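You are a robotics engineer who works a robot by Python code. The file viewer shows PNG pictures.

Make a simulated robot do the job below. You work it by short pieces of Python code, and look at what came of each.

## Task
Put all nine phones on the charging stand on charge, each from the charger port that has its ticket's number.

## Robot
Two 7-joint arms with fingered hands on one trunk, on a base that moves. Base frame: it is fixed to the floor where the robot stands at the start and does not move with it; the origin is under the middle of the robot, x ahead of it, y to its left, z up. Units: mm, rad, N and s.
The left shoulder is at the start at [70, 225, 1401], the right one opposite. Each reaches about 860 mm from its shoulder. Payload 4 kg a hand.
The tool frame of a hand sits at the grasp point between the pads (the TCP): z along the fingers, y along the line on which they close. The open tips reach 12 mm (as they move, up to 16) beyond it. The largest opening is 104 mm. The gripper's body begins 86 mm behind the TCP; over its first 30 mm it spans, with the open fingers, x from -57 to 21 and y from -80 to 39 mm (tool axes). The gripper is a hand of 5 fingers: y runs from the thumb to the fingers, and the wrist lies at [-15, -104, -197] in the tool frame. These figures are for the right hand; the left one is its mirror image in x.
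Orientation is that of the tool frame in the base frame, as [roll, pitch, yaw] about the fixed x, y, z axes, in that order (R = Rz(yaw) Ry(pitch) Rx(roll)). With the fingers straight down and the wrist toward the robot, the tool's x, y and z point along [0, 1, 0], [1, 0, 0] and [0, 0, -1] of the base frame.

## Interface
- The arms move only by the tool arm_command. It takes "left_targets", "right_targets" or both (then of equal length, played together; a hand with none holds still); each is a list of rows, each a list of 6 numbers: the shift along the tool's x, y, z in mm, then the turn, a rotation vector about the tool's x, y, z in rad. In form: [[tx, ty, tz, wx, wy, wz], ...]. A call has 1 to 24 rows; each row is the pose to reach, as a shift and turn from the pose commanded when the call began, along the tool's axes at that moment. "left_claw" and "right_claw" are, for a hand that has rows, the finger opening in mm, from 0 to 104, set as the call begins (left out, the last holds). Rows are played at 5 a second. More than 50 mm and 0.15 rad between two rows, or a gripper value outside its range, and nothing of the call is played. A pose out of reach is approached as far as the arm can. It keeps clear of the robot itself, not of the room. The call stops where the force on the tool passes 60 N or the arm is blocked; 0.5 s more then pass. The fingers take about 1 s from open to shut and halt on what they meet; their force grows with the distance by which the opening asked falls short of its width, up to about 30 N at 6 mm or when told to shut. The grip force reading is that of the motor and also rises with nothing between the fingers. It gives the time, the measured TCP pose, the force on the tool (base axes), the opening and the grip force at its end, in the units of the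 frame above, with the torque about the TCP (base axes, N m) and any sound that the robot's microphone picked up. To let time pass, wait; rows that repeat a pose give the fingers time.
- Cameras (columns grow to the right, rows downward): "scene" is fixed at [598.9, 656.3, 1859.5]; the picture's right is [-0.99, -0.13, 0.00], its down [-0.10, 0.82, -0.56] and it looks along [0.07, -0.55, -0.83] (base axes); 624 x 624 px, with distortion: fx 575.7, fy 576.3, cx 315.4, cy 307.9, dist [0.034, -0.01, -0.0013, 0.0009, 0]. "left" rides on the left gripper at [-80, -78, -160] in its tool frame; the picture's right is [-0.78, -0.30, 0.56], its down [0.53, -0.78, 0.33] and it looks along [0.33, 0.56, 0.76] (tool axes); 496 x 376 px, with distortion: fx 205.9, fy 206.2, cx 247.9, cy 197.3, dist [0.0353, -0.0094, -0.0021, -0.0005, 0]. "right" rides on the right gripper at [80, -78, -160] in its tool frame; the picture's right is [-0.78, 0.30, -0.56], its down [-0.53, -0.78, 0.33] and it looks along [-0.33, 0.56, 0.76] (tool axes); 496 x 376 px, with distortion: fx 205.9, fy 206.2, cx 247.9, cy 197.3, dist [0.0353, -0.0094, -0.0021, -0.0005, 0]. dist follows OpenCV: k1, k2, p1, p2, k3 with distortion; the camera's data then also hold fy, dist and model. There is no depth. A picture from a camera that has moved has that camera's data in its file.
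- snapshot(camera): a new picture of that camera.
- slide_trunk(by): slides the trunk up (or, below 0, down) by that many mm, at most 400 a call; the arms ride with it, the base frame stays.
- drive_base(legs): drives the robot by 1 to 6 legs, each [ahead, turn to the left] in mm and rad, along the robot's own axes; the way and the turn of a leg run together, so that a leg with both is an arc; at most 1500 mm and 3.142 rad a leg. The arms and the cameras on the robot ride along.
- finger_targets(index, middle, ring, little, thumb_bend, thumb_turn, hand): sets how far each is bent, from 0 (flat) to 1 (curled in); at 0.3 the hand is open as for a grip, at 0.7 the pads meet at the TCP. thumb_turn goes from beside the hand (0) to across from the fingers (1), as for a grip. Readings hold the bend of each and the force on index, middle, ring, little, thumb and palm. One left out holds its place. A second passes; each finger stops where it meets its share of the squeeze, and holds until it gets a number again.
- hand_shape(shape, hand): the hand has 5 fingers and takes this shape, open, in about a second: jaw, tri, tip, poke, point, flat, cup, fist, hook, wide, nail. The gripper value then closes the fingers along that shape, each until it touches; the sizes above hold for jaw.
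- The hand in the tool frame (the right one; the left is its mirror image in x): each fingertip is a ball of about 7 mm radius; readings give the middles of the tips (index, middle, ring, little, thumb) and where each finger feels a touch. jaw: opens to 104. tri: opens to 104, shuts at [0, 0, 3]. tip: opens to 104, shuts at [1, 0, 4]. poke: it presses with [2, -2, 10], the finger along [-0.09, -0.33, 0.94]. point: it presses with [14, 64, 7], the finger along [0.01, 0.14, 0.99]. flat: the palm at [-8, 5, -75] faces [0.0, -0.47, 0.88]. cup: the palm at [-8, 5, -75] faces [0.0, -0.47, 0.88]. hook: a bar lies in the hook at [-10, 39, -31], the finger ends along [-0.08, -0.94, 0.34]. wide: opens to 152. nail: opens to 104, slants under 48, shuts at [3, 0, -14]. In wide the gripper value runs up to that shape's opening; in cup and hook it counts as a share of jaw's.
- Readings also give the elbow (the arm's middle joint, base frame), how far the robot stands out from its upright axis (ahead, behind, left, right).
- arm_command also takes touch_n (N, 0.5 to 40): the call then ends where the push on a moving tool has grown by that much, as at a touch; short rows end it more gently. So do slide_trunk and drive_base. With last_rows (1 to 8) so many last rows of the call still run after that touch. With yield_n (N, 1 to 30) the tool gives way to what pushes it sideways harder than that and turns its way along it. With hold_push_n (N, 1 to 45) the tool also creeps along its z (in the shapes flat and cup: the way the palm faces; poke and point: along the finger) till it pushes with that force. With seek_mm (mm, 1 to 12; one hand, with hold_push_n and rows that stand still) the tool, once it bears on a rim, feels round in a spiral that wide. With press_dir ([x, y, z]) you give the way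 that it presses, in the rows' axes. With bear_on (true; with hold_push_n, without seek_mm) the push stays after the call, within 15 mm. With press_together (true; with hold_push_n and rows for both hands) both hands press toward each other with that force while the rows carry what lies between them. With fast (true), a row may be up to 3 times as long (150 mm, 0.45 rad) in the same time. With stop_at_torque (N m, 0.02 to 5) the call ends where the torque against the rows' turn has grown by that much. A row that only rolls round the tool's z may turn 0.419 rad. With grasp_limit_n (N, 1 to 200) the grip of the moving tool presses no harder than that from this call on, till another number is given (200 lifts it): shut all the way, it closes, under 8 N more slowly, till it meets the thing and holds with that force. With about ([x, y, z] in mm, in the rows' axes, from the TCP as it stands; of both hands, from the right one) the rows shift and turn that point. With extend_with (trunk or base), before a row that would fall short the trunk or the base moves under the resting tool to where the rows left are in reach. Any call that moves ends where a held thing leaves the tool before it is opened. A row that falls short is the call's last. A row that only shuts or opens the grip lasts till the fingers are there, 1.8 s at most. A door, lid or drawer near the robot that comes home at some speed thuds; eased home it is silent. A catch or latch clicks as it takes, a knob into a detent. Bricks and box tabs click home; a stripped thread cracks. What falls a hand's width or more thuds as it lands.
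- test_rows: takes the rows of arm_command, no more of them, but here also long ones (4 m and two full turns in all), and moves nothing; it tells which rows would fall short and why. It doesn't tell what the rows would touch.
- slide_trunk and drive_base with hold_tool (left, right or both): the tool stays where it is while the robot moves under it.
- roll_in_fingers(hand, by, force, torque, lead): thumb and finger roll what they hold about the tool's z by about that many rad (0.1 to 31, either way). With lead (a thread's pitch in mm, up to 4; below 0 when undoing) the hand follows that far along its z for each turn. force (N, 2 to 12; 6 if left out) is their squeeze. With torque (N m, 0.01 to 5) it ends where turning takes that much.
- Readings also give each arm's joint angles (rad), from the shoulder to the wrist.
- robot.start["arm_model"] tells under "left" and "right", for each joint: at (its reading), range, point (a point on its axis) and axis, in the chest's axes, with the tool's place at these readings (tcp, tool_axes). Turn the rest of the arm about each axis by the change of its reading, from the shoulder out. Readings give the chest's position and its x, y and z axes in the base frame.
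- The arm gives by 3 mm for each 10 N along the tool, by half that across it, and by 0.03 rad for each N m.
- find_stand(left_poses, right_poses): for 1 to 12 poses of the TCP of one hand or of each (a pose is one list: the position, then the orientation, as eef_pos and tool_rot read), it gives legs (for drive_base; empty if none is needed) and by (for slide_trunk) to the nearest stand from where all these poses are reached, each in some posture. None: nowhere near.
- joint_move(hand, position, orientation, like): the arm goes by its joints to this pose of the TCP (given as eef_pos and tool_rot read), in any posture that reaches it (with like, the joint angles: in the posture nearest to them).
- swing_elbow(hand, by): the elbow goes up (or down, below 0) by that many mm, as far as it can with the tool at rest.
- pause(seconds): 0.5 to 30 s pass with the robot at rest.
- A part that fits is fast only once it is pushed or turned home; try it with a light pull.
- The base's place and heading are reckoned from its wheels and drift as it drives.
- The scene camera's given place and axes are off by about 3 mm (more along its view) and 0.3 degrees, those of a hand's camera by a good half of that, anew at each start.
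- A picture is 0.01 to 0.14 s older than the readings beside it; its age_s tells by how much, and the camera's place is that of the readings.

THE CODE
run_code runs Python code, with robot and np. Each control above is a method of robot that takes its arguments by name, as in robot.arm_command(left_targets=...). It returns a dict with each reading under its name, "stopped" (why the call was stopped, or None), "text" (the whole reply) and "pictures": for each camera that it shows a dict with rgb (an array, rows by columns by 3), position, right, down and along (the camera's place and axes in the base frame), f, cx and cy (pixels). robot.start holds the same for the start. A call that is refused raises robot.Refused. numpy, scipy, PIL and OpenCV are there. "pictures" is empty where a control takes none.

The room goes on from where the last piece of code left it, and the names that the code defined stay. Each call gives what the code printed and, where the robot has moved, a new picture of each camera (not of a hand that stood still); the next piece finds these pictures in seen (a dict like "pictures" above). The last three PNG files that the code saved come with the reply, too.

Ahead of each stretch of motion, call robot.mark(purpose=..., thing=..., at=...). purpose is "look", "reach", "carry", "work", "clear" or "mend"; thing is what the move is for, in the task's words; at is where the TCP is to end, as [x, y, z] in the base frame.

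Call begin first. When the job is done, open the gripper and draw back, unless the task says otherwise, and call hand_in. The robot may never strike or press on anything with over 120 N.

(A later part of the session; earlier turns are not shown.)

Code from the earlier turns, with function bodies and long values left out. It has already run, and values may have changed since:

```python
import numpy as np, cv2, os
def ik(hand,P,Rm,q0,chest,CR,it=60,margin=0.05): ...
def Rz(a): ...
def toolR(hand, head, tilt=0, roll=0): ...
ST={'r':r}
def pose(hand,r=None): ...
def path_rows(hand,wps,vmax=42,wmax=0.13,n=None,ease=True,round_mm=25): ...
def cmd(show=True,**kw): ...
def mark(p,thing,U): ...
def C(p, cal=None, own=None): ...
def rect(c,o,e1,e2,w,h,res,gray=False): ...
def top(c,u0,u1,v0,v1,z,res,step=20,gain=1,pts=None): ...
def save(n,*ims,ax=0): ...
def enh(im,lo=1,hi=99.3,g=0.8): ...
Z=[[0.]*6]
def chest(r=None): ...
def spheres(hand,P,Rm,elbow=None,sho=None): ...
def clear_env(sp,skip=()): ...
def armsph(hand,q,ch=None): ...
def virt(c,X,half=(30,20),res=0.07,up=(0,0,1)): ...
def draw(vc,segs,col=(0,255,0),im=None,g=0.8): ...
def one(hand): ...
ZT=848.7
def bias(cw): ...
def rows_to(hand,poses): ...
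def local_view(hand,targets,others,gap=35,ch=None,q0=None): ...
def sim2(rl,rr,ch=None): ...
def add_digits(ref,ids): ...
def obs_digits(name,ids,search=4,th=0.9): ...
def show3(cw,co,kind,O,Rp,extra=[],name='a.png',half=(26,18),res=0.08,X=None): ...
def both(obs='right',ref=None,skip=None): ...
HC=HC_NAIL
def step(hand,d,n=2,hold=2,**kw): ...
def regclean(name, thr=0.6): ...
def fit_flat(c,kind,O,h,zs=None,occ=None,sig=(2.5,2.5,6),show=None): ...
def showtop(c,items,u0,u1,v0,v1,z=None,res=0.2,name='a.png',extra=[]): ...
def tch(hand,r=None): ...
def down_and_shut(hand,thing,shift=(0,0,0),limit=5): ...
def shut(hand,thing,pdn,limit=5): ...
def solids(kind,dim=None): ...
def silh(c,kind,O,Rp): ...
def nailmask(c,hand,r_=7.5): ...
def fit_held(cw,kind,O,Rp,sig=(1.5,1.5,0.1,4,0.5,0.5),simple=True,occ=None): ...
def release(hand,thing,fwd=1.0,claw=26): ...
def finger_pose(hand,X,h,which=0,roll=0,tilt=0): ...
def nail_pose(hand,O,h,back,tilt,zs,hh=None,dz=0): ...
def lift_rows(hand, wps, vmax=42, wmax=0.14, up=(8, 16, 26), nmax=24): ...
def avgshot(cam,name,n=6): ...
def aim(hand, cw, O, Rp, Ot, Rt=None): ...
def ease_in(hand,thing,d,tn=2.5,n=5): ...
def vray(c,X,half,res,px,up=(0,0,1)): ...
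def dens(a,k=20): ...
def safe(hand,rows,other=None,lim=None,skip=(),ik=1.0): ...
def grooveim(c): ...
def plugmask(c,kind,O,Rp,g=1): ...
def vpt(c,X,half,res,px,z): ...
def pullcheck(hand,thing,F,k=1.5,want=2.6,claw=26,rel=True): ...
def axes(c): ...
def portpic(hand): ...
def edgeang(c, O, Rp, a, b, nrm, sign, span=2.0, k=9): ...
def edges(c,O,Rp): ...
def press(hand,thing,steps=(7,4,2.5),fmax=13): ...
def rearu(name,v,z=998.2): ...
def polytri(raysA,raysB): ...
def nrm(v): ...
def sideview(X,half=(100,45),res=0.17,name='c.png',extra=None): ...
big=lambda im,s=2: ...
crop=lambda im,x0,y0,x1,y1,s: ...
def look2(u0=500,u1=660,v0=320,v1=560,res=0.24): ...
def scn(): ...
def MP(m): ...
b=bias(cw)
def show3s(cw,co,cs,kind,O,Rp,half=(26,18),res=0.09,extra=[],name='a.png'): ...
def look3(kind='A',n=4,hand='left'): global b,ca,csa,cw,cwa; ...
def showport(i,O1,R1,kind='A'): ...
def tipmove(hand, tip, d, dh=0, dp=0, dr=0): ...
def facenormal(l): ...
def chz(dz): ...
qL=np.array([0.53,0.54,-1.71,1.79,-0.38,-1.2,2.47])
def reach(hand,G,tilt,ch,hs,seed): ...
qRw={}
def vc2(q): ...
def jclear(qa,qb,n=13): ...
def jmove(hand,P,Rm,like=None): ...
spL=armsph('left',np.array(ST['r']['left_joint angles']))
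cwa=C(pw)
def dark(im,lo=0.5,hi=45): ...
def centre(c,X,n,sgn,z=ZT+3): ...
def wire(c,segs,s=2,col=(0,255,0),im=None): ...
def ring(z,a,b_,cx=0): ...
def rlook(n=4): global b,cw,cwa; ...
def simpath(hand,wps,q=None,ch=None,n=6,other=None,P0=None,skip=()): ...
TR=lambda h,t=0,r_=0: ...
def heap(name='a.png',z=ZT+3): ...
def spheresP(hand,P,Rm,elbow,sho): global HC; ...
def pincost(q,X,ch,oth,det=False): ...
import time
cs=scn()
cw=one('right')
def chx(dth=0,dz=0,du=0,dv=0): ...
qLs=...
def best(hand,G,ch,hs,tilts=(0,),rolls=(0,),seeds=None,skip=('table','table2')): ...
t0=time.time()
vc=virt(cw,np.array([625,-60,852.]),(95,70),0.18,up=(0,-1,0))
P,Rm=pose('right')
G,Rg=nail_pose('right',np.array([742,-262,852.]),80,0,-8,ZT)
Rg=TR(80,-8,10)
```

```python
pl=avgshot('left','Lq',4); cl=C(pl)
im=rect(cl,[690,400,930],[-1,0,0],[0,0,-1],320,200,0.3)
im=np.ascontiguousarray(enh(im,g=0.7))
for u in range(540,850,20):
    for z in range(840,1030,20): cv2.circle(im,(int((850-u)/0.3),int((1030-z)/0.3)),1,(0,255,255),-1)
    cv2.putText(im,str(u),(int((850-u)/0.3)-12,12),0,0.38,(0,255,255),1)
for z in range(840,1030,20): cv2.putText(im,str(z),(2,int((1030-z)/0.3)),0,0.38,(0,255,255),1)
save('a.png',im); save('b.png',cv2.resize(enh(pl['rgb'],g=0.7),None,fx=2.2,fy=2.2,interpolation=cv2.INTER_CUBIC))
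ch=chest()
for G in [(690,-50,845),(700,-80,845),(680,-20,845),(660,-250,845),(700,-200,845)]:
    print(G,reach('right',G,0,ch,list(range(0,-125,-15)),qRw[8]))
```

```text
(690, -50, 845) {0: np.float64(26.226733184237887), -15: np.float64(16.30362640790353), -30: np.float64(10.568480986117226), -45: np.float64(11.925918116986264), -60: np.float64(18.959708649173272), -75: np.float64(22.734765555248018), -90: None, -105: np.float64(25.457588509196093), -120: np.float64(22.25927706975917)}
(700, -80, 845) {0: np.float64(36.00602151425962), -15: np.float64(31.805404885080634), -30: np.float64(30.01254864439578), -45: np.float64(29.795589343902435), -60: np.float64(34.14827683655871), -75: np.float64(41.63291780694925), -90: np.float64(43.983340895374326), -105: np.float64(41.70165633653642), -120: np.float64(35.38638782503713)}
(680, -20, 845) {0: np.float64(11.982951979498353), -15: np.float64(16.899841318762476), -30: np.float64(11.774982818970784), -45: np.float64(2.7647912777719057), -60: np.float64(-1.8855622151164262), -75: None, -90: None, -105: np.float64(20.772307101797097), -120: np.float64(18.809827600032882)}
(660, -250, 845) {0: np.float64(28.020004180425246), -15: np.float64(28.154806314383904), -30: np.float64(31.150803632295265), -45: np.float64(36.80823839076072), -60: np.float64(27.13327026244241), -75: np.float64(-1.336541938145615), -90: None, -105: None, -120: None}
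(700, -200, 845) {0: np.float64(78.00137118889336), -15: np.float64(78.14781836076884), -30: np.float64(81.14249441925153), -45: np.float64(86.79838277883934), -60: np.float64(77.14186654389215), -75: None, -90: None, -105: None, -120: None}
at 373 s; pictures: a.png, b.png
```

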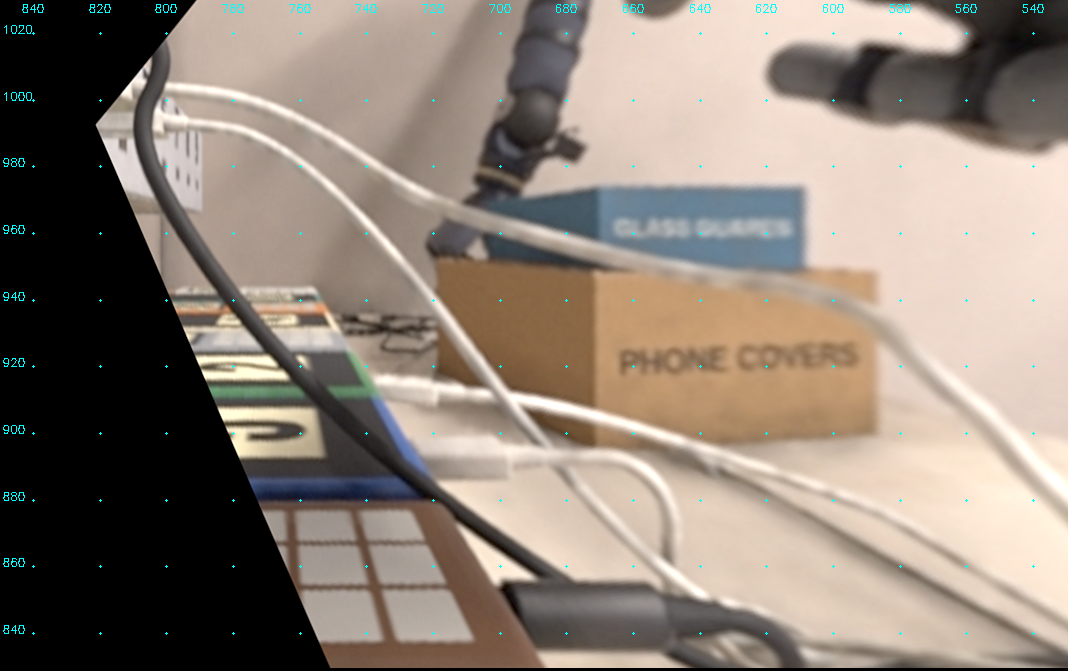

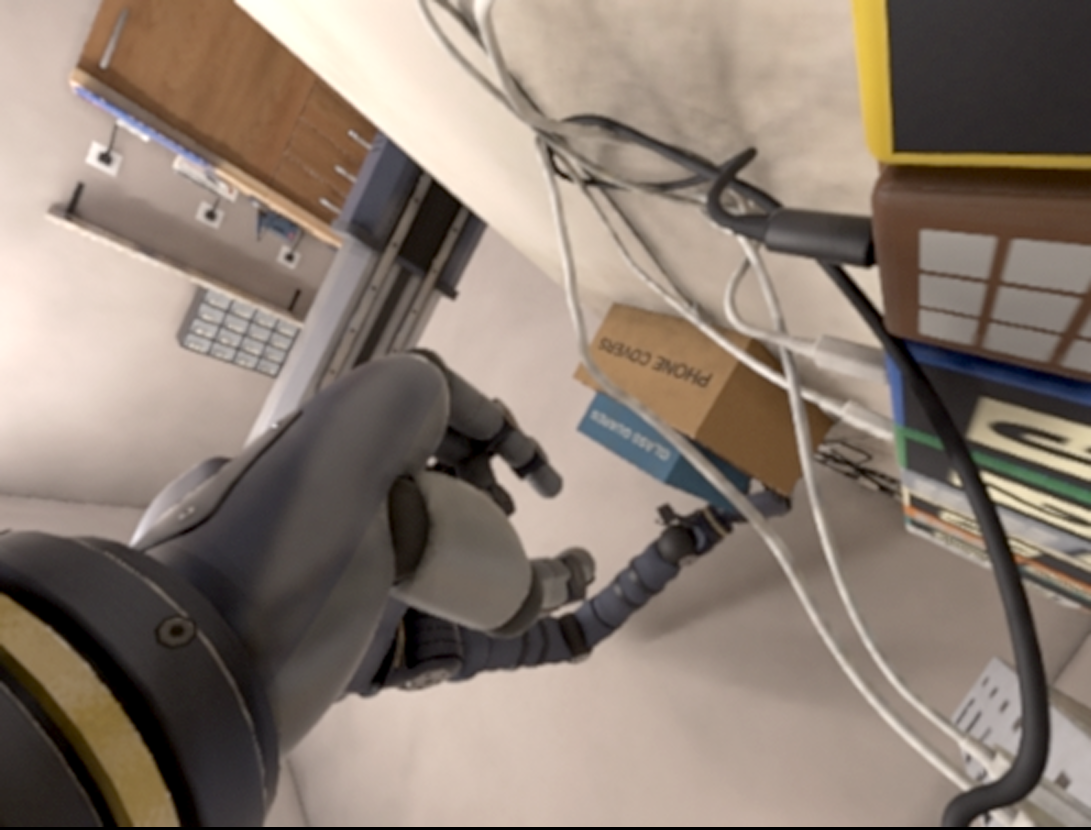

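```python
rlook(4)
save('a.png',enh(top(cwa,600,740,-110,50,ZT+3,0.17,step=10),g=0.9))
P,Rm=pose('right')
G,Rg=nail_pose('right',np.array([673,-7,852.]),-35,0,0,ZT); print(G)
q=simpath('right',[(P+[0,0,-12],Rm),(P+[0,0,45],Rm),([590,-140,960],TR(55,-4,10)),([640,-70,960],TR(5,0,3)),(G+[0,-8,60],Rg),(G,Rg),([650,-55,980],TR(-20,0,0)),([650,-60,1130],TR(0,0,0))],other=spL)
```

```text
bias [-0.7 -0.3  0.8]
[671.44  -7.49 842.8 ]
[ 544. -172.  860.] [100.  -8.  14.] [ 0.37  1.52 -1.59  1.69 -0.21 -0.26  1.66] err 0.2 dq 0.01 {'table2': 26}
[ 544. -172.  916.] [100.  -8.  14.] [ 0.38  1.68 -1.53  1.86  0.03 -0.26  1.43] err 0.2 dq 0.04 {}
[ 590. -140.  960.] [55. -4. 10.] [ 0.49  1.67 -1.43  2.05  0.43 -0.8   1.82] err 0.0 dq 0.09 {}
[640. -70. 960.] [ 5. -0.  3.] [ 0.62  1.27 -1.3   2.    0.65 -1.59  2.52] err 0.0 dq 0.15 {}
[671. -15. 903.] [-35.  -0.   0.] [ 0.64  0.87 -1.18  1.53  0.89 -1.84  2.97] err 0.0 dq 0.09 {'stand': 28}
[671.  -7. 843.] [-35.  -0.   0.] [ 0.61  0.75 -1.22  1.33  0.83 -1.72  2.94] err 0.3 dq 0.04 {'table': 1, 'table2': -1, 'stand': 17, 'brown': 16}
[650. -55. 980.] [-20.  -0.   0.] [ 0.67  1.13 -1.19  1.88  0.87 -1.87  2.81] err 0.0 dq 0.11 {'table': 24, 'table2': 21, 'stand': 22, 'brown': 30}
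[ 650.  -60. 1130.] [-0. -0.  0.] [ 0.99  1.38 -1.2   2.23  0.98 -2.01  2.48] err 0.2 dq 0.15 {}
at 376 s; pictures: a.png
```

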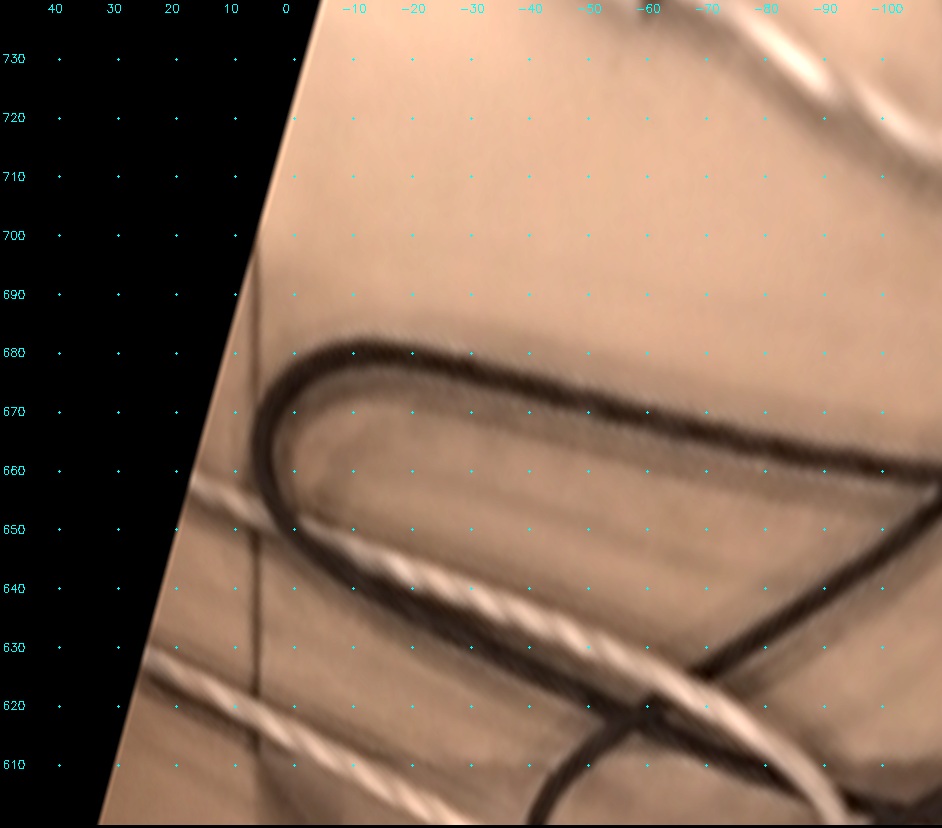

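```python
P,Rm=pose('right')
mark('clear','black cable',P+[0,0,40])
rows=rows_to('right',[(P+[2,0,-12],Rm),(P+[2,0,-14],Rm),(P+[2,0,-12],Rm),(P+[2,0,5],Rm),(P+[4,2,35],Rm)])
r=cmd(right_targets=safe('right',rows,spL),right_claw=30.)
cs=scn(); heap('a.png')
cw=one('right'); save('b.png',cv2.resize(enh(cw['rgb'],g=0.7),None,fx=2,fy=2,interpolation=cv2.INTER_CUBIC))
```

```text
right 5 rows; q [ 0.4   1.65 -1.56  1.83  0.03 -0.27  1.42] {'table2': (23.9, 1), 'ikerr': (-0.2, 4)}
t 378.2 stopped None
  right P [ 547.9 -168.2  905.8] h/t/r [100.1  -7.7  13.9] F [-0.   0.1  0.1] w 30.3 g 0.0 tips [2.0, 22.7, -13.8] [2.4, -23.5, -14.8] ff [0.0, 0.1, 0.0, 0.0, 0.0, 0.0] elb [ 374. -222. 1405.] q [ 0.4   1.65 -1.55  1.83  0.04 -0.28  1.4 ]
  >> right joints allow a turn about the tool's z of: [2.618, -0.175]
at 380 s; pictures: scene, right, a.png, b.png
```

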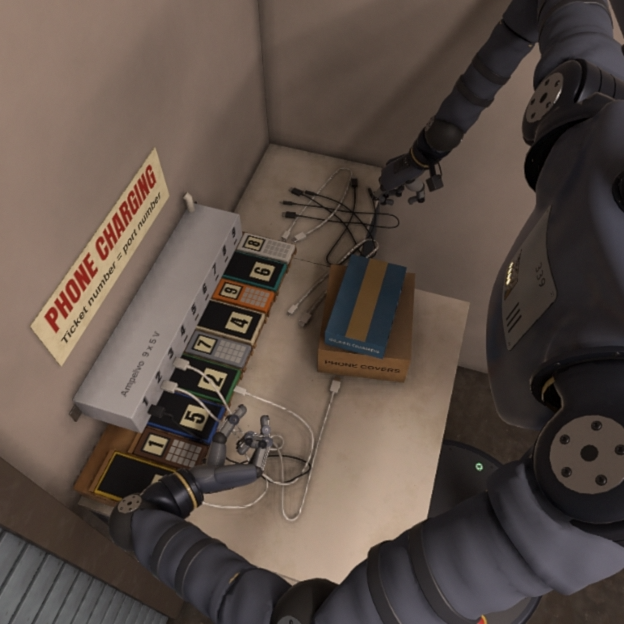

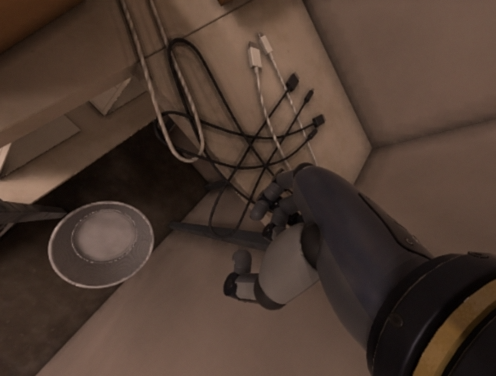

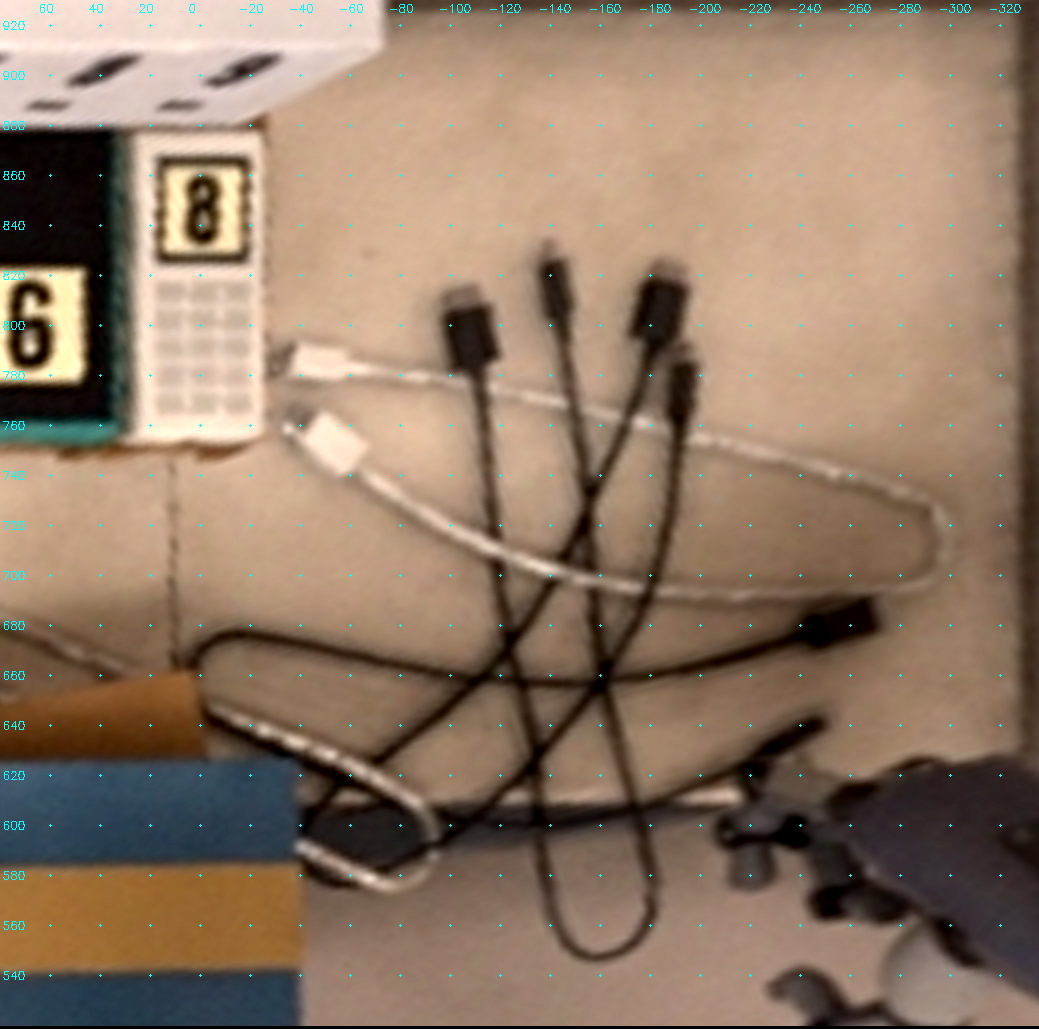

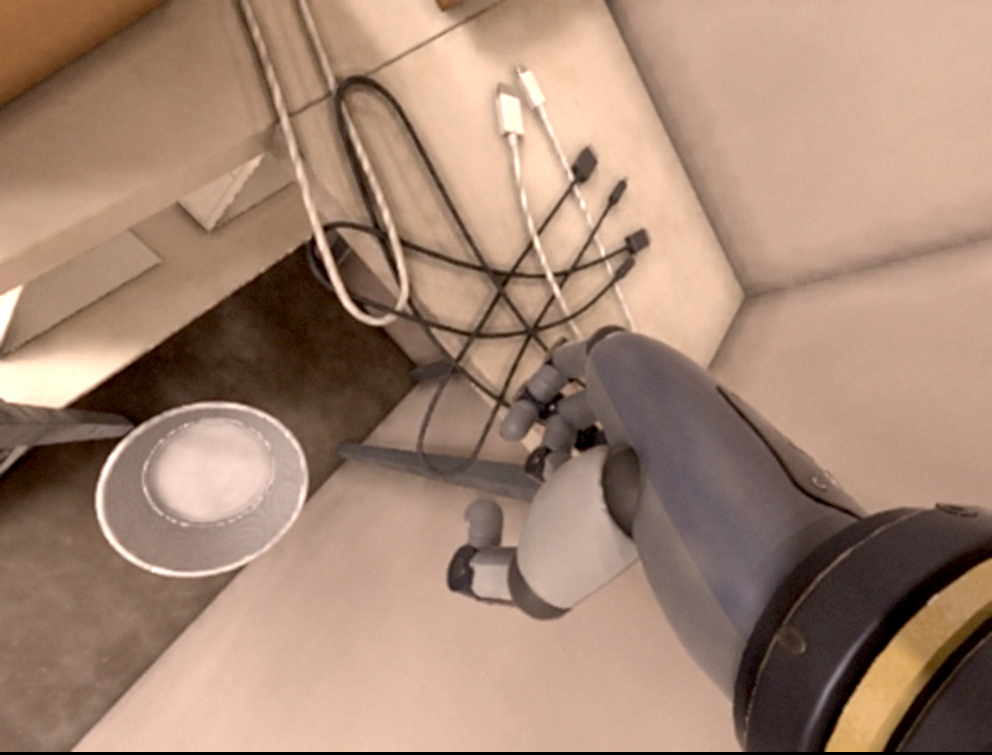

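```python
G,Rg=nail_pose('right',np.array([672,-3,852.]),-32,0,0,ZT)
mark('reach','black cable (loop)',G)
rows=path_rows('right',[([595,-135,950],TR(55,-4,10)),([645,-60,945],TR(3,0,3)),(G+[0,-3,45],Rg),(G+[0,0,22],Rg)])
r=cmd(right_targets=safe('right',rows,spL),right_claw=20.)
rlook(4)
im=top(cwa,630,720,-50,40,ZT+4,0.12,step=10)
P,Rm=pose('right'); t=np.array(ST['r']['right_fingertips'])[[0,4]]@Rm.T+P-b; print(t)
save('a.png',enh(top(cwa,630,720,-50,40,ZT+4,0.12,step=10,pts=t),g=0.9))
```

```text
right 21 rows; q [ 0.62  0.79 -1.23  1.43  0.83 -1.77  2.94] {'table': (22.3, 20), 'table2': (20.8, 20), 'stand': (20.0, 20), 'charger': (43.4, 20), 'blue': (39.0, 20), 'brown': (26.5, 20), 'ikerr': (-0.3, 0)}
t 385.0 stopped None
  right P [672.6  -5.1 864.8] h/t/r [-32.2   0.2  -0.2] F [-1.2  0.1 -0.6] w 19.5 g 0.1 tips [1.4, 17.7, -12.8] [2.9, -17.4, -14.8] ff [0.0, 0.1, 0.0, 0.1, 0.0, 0.1] elb [ 509.  -90. 1204.] q [ 0.64  0.78 -1.24  1.42  0.84 -1.76  2.94]
  >> right joints allow a turn about the tool's z of: [0.524, -6.283]
bias [0.8 0.2 1. ]
[[663.56 -20.95 876.71]
 [683.53   7.96 878.59]]
at 387 s; pictures: scene, right, a.png
```

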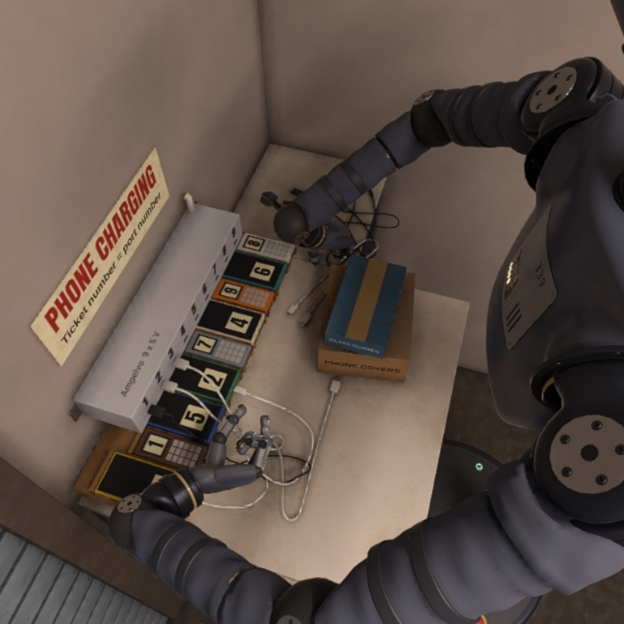

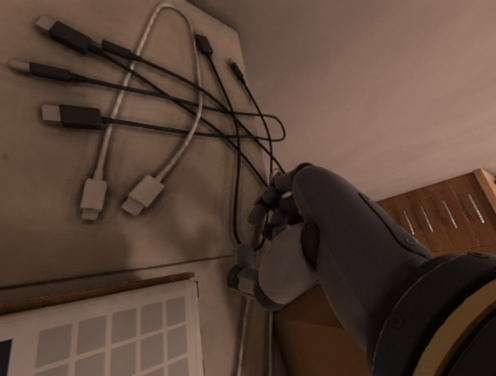

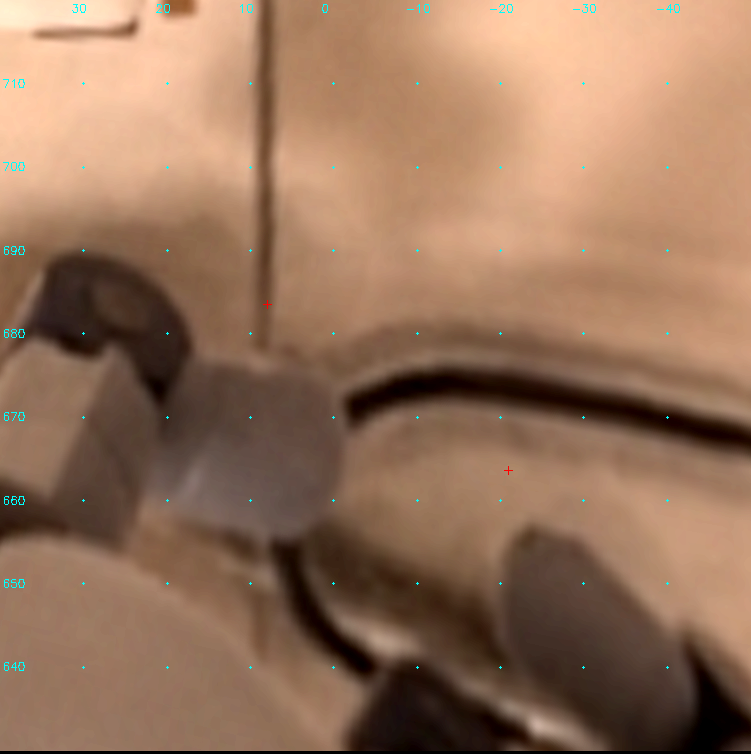

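```python
P,Rm=pose('right')
mark('reach','black cable (loop)',G+[0,1,0])
r=cmd(right_targets=path_rows('right',[([671.8,-3.5,846.5],Rg)],n=3),show=False)
pdn=down_and_shut('right','black cable')
mark('work','grip black cable',pose('right')[0])
r=cmd(right_targets=Z*4,right_claw=0.,grasp_limit_n=14,hold_push_n=2.5,press_dir=pdn)
mark('carry','black cable',[650,-55,1130])
rows=lift_rows('right',[([662,-25,900],TR(-25,0,0)),([652,-45,945],TR(-18,0,0))],vmax=25)
r=cmd(right_targets=safe('right',rows,spL))
cs=scn(); cw=one('right')
def sview(name='a.png',box=(215,130,430,330),k=5):
    im=cs['rgb'][box[1]:box[3],box[0]:box[2]]; save(name,cv2.resize(enh(im,g=0.8),None,fx=k,fy=k,interpolation=cv2.INTER_CUBIC))
def hview(name='b.png',k=2.2): save(name,cv2.resize(enh(cw['rgb'],g=0.7),None,fx=k,fy=k,interpolation=cv2.INTER_CUBIC))
sview(); hview()
```

```text
down [670.8  -4.1 843.5] Fz [0.04, -0.1, 1.48] ff [2.2, 0.0, 0.0, 0.0, 1.0, 0.0] touch {0: [6.1, 13.0, -7.8], 4: [2.0, -17.4, -7.6]} z [np.float64(851.3), np.float64(851.1)]
t 390.9 stopped None
  right P [671.   -4.1 843.7] h/t/r [-31.8   0.1  -0. ] F [-0.9 -0.2  1.8] w 0.0 g 0.1 tips [4.0, 5.1, -12.3] [2.7, -10.5, -14.4] ff [2.1, 0.0, 0.1, 0.1, 0.1, 0.0] elb [ 506.  -81. 1193.] q [ 0.62  0.75 -1.25  1.35  0.81 -1.71  2.93]
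  >> right joints allow a turn about the tool's z of: [0.698, -6.283]
right 8 rows; q [ 0.66  1.06 -1.25  1.8   0.81 -1.81  2.8 ] {'table': (9.4, 0), 'table2': (7.7, 0), 'stand': (19.6, 0), 'charger': (43.2, 1), 'blue': (39.6, 2), 'brown': (17.4, 0), 'ikerr': (-0.1, 7)}
t 393.2 stopped None
  right P [651.  -45.3 944.1] h/t/r [-17.9  -0.2   0. ] F [-0.3  0.7 -0.5] w 0.0 g 14.2 tips [5.1, 1.8, -15.3] [2.6, -6.0, -15.9] ff [0.0, 0.0, 0.0, 0.1, 0.1, 0.0] elb [ 478. -153. 1258.] q [ 0.64  1.06 -1.22  1.8   0.8  -1.82  2.79]
  >> right joints allow a turn about the tool's z of: [0.349, -2.269]
R171 own [-0.47 -1.32  0.21  0.34 -0.09  0.36] rms px 0.02
at 394 s; pictures: scene, right, a.png, b.png
```

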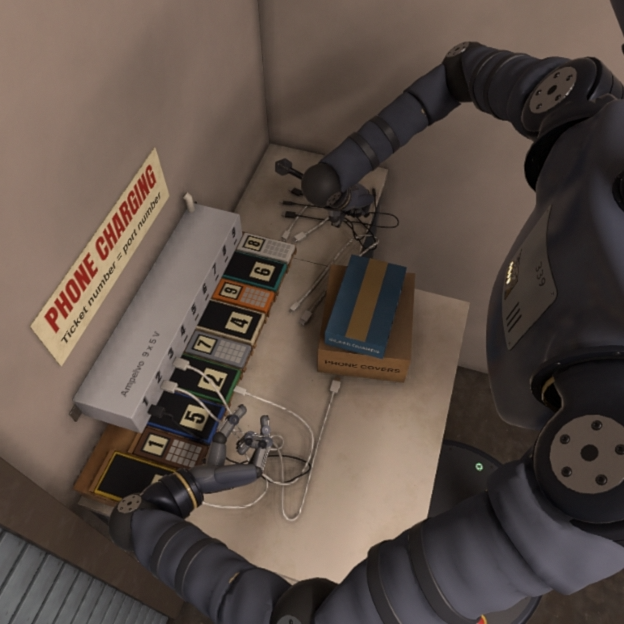

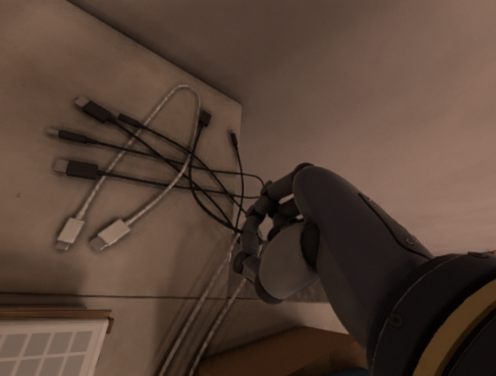

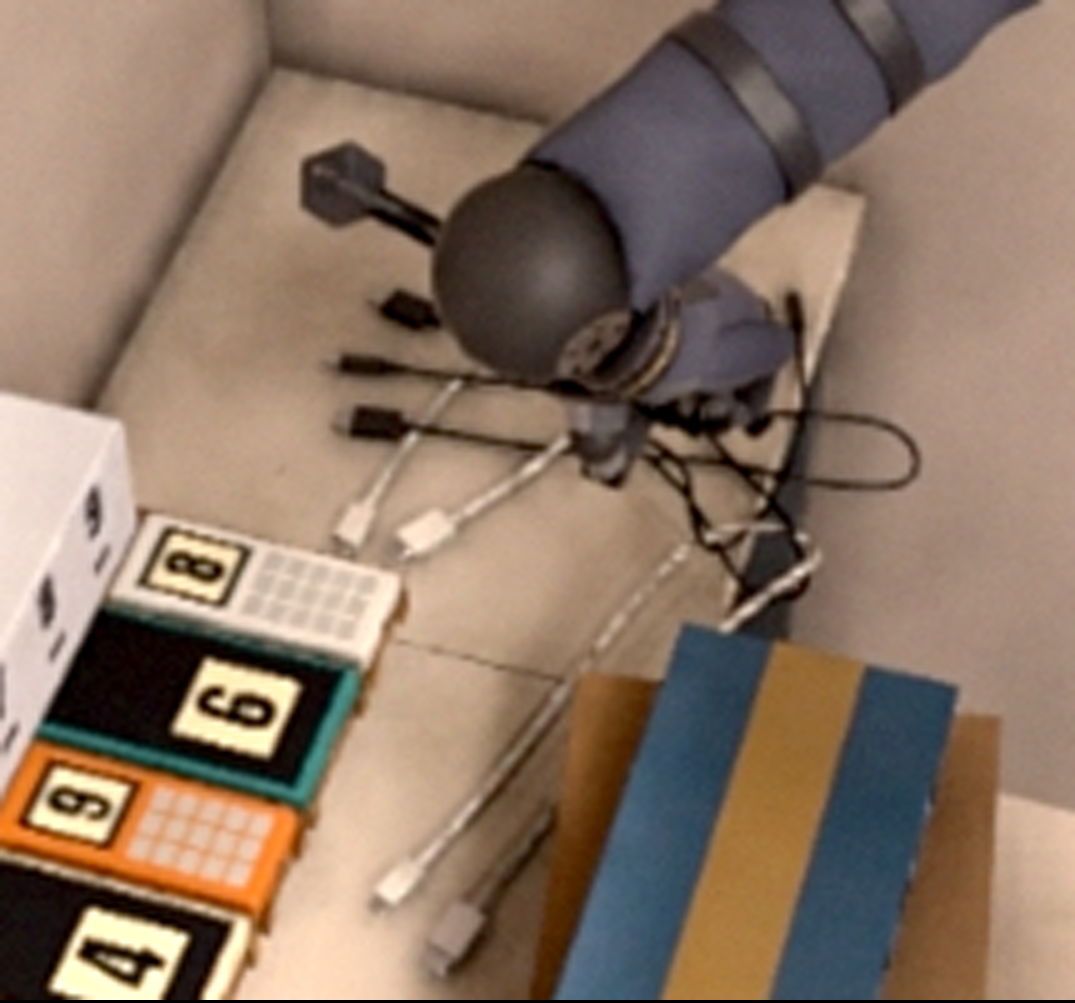

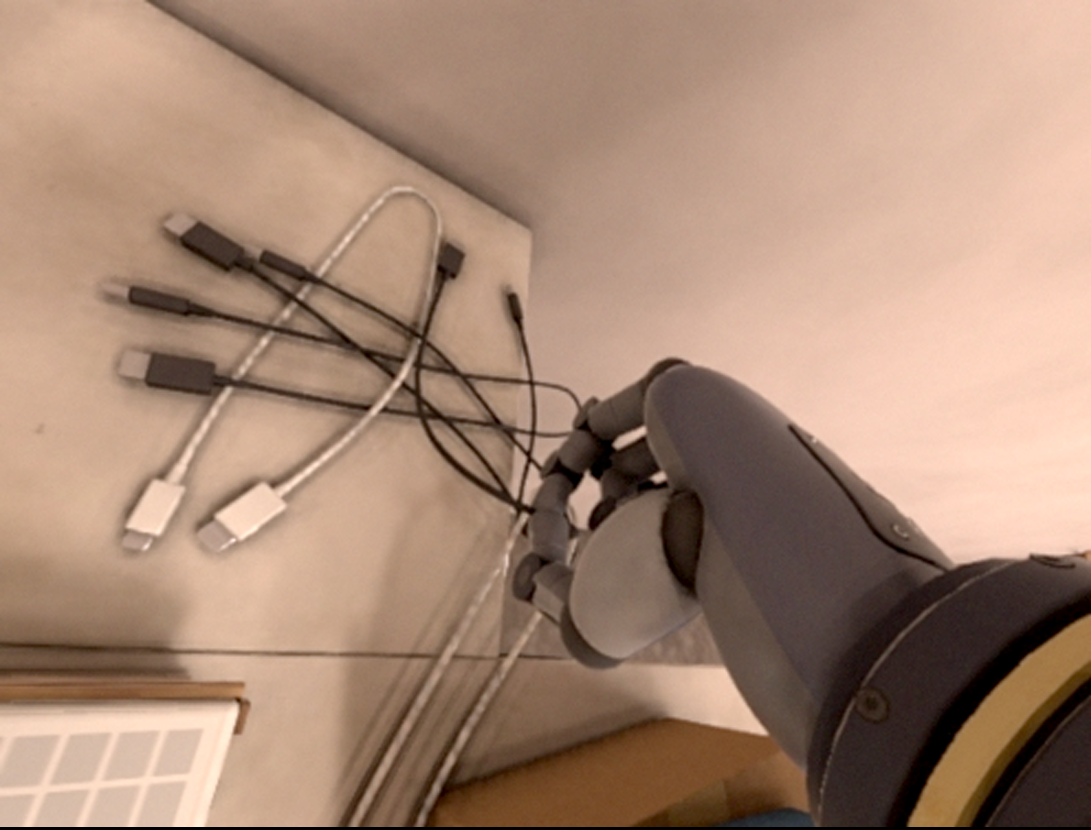

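```python
rows=path_rows('right',[([655,-65,1000],TR(-10,0,0)),([660,-70,1040],TR(-5,0,0))],vmax=22)
r=cmd(right_targets=safe('right',rows,spL))
cs=scn(); cw=one('right'); sview(box=(215,110,430,330)); hview()
```

```text
right 7 rows; q [ 0.75  1.27 -1.17  2.04  0.83 -1.87  2.55] {'ikerr': (-0.2, 0)}
t 398.8 stopped None
  right P [ 660.5  -68.4 1040.4] h/t/r [-5.3 -0.1  0.3] F [ 0.6  0.  -0.2] w 0.0 g 14.0 tips [5.1, 1.8, -15.3] [2.6, -6.0, -15.9] ff [0.1, 0.1, 0.0, 0.0, 0.0, 0.1] elb [ 458. -190. 1321.] q [ 0.75  1.26 -1.18  2.04  0.83 -1.87  2.56]
  >> right joints allow a turn about the tool's z of: [0.524, -1.92]
R173 own [ 1.17 -0.49  0.87  0.95  0.82 -0.25] rms px 1.78
at 400 s; pictures: scene, right, a.png, b.png
```

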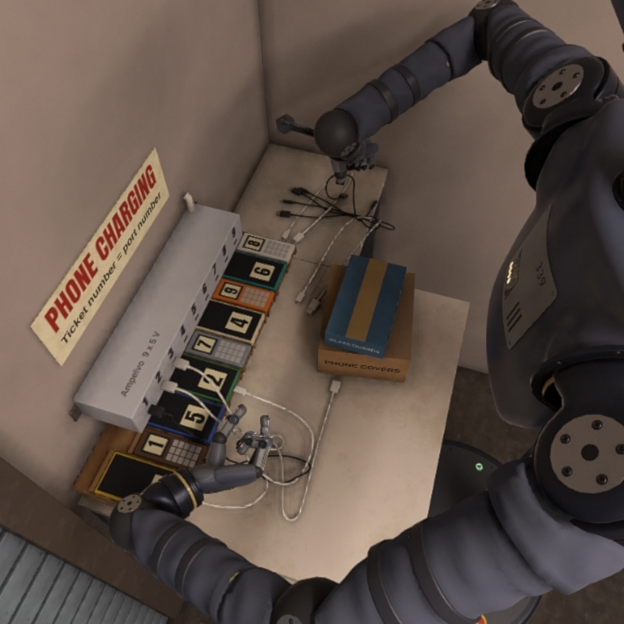

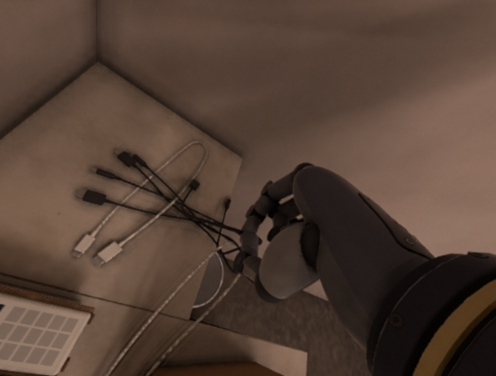

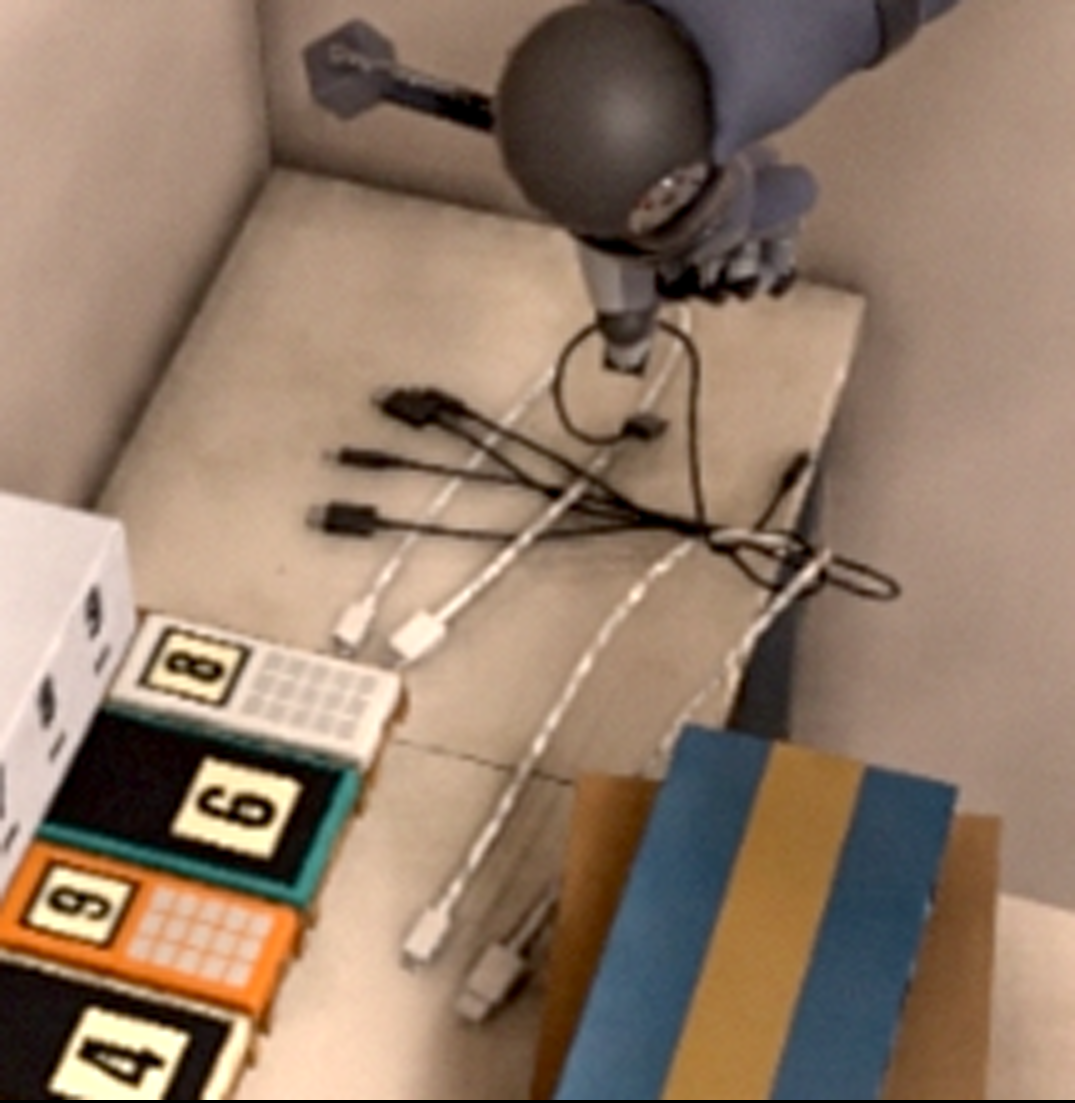

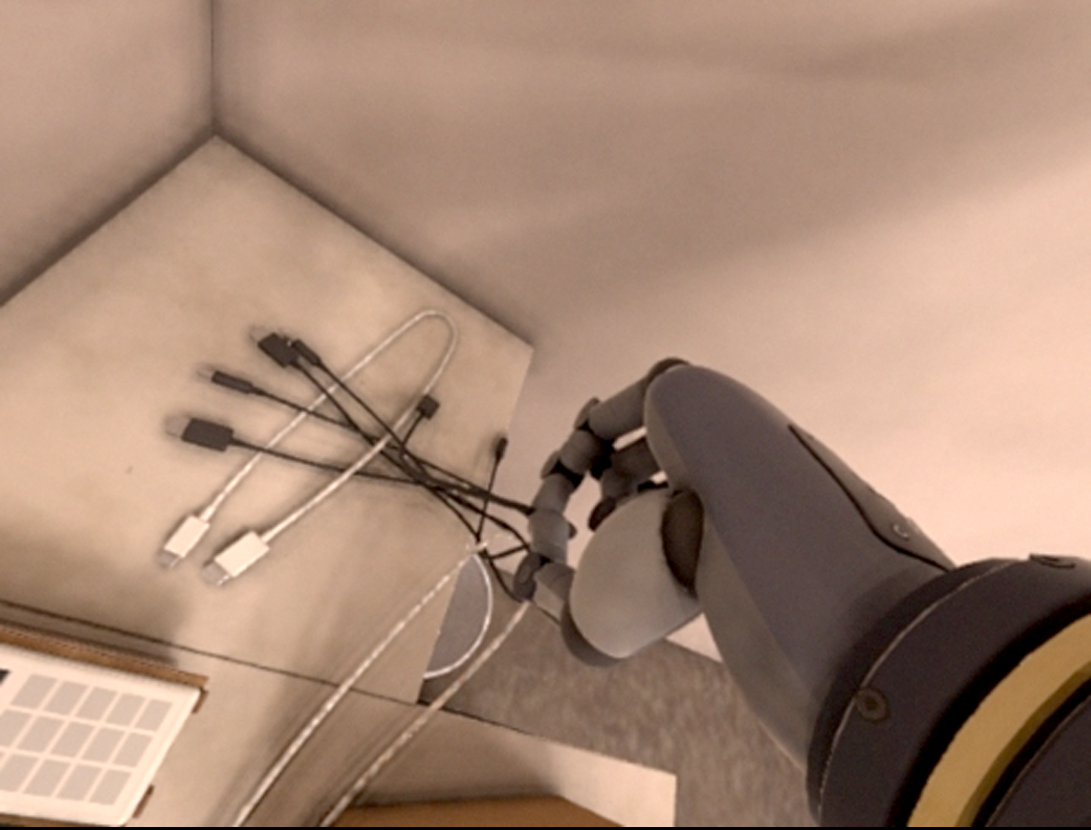

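```python
def rayc(c,px):
    d=cv2.undistortPoints(np.array([[px]],float),np.array([[c['f'],0,c['cx']],[0,c.get('fy',c['f']),c['cy']],[0,0,1]]),np.array(c['dist'],float))[0,0]
    e=c['right']*d[0]+c['down']*d[1]+c['along']; return c['position'],e/np.linalg.norm(e)
def tri2(c1,p1,c2,p2):
    d,X=polytri([rayc(c1,p1)],[rayc(c2,p2)])[0]; return X.round(1),round(d,1)
def SV(x,y,box=(215,110),k=5): return ((x+.5)/k-.5+box[0],(y+.5)/k-.5+box[1])
def HV(x,y,k=2.2): return ((x+.5)/k-.5,(y+.5)/k-.5)
print('W4C x K4B',tri2(cs,SV(712,538),cw,HV(481,546)))
print('barrel',tri2(cs,SV(798,468),cw,HV(500,448)))
print('A',tri2(cs,SV(645,427),cw,HV(428,406)))
print('K2A',tri2(cs,SV(350,519),cw,HV(206,434)))
pw=avgshot('right','Rw',5); cwa=C(pw)
vc=virt(cwa,np.array([625,-90,900.]),(90,65),0.17,up=(1,0,0)); save('a.png',draw(vc,[]))
ps=avgshot('scene','Sa',5); ps['pre']=True; csa=C(ps)
vc=virt(csa,np.array([625,-90,900.]),(110,80),0.21,up=(0,0,1)); save('b.png',draw(vc,[]))
```

```text
W4C x K4B (array([631. , -90.2, 916.7]), np.float64(1.6))
barrel (array([ 615.9, -201.6,  853.6]), np.float64(1.0))
A (array([ 691.7, -201.3,  858. ]), np.float64(0.5))
K2A (array([ 809.1, -107.2,  852.1]), np.float64(1.0))
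at 406 s; pictures: a.png, b.png
```

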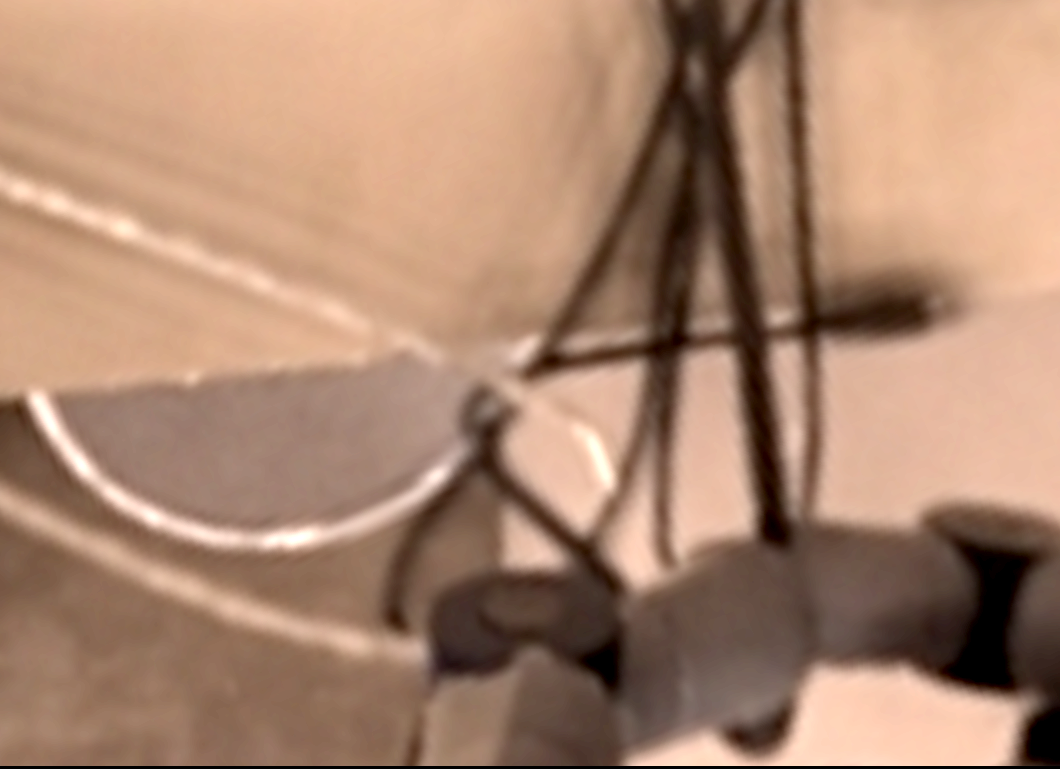

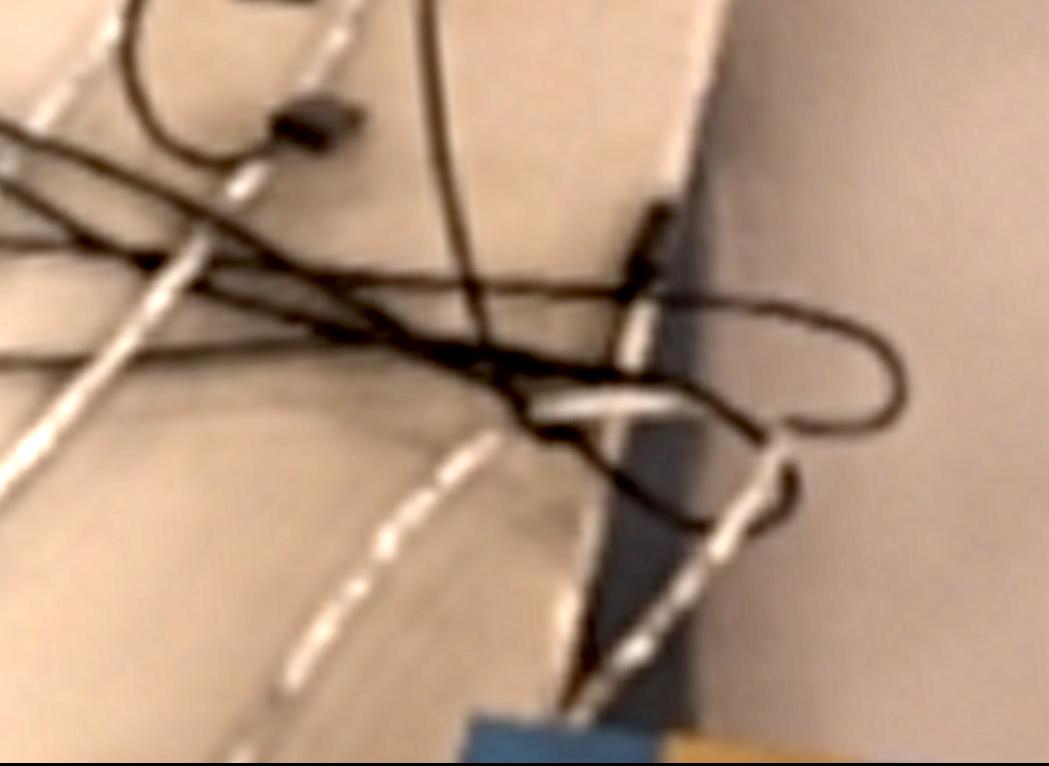

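```python
rows=path_rows('right',[([685,-50,1115],TR(5,0,0))],vmax=20)
r=cmd(right_targets=safe('right',rows,spL))
cs=scn(); cw=one('right'); sview(box=(215,110,430,330)); hview()
```

```text
right 6 rows; q [ 0.9   1.27 -1.12  2.13  0.87 -1.99  2.35] {'ikerr': (-0.1, 0)}
t 410.0 stopped None
  right P [ 684.9  -51.1 1115. ] h/t/r [ 4.9  0.1 -0.2] F [-0.5  0.2  0. ] w 0.0 g 14.3 tips [5.1, 1.8, -15.3] [2.6, -6.0, -15.9] ff [0.0, 0.0, 0.0, 0.0, 0.0, 0.0] elb [ 466. -188. 1336.] q [ 0.89  1.27 -1.1   2.13  0.87 -2.    2.35]
  >> right joints allow a turn about the tool's z of: [0.698, -1.745]
R175 own [ 0.05  0.02  0.1   0.25  0.35 -0.01] rms px 1.12
at 411 s; pictures: scene, right, a.png, b.png
```

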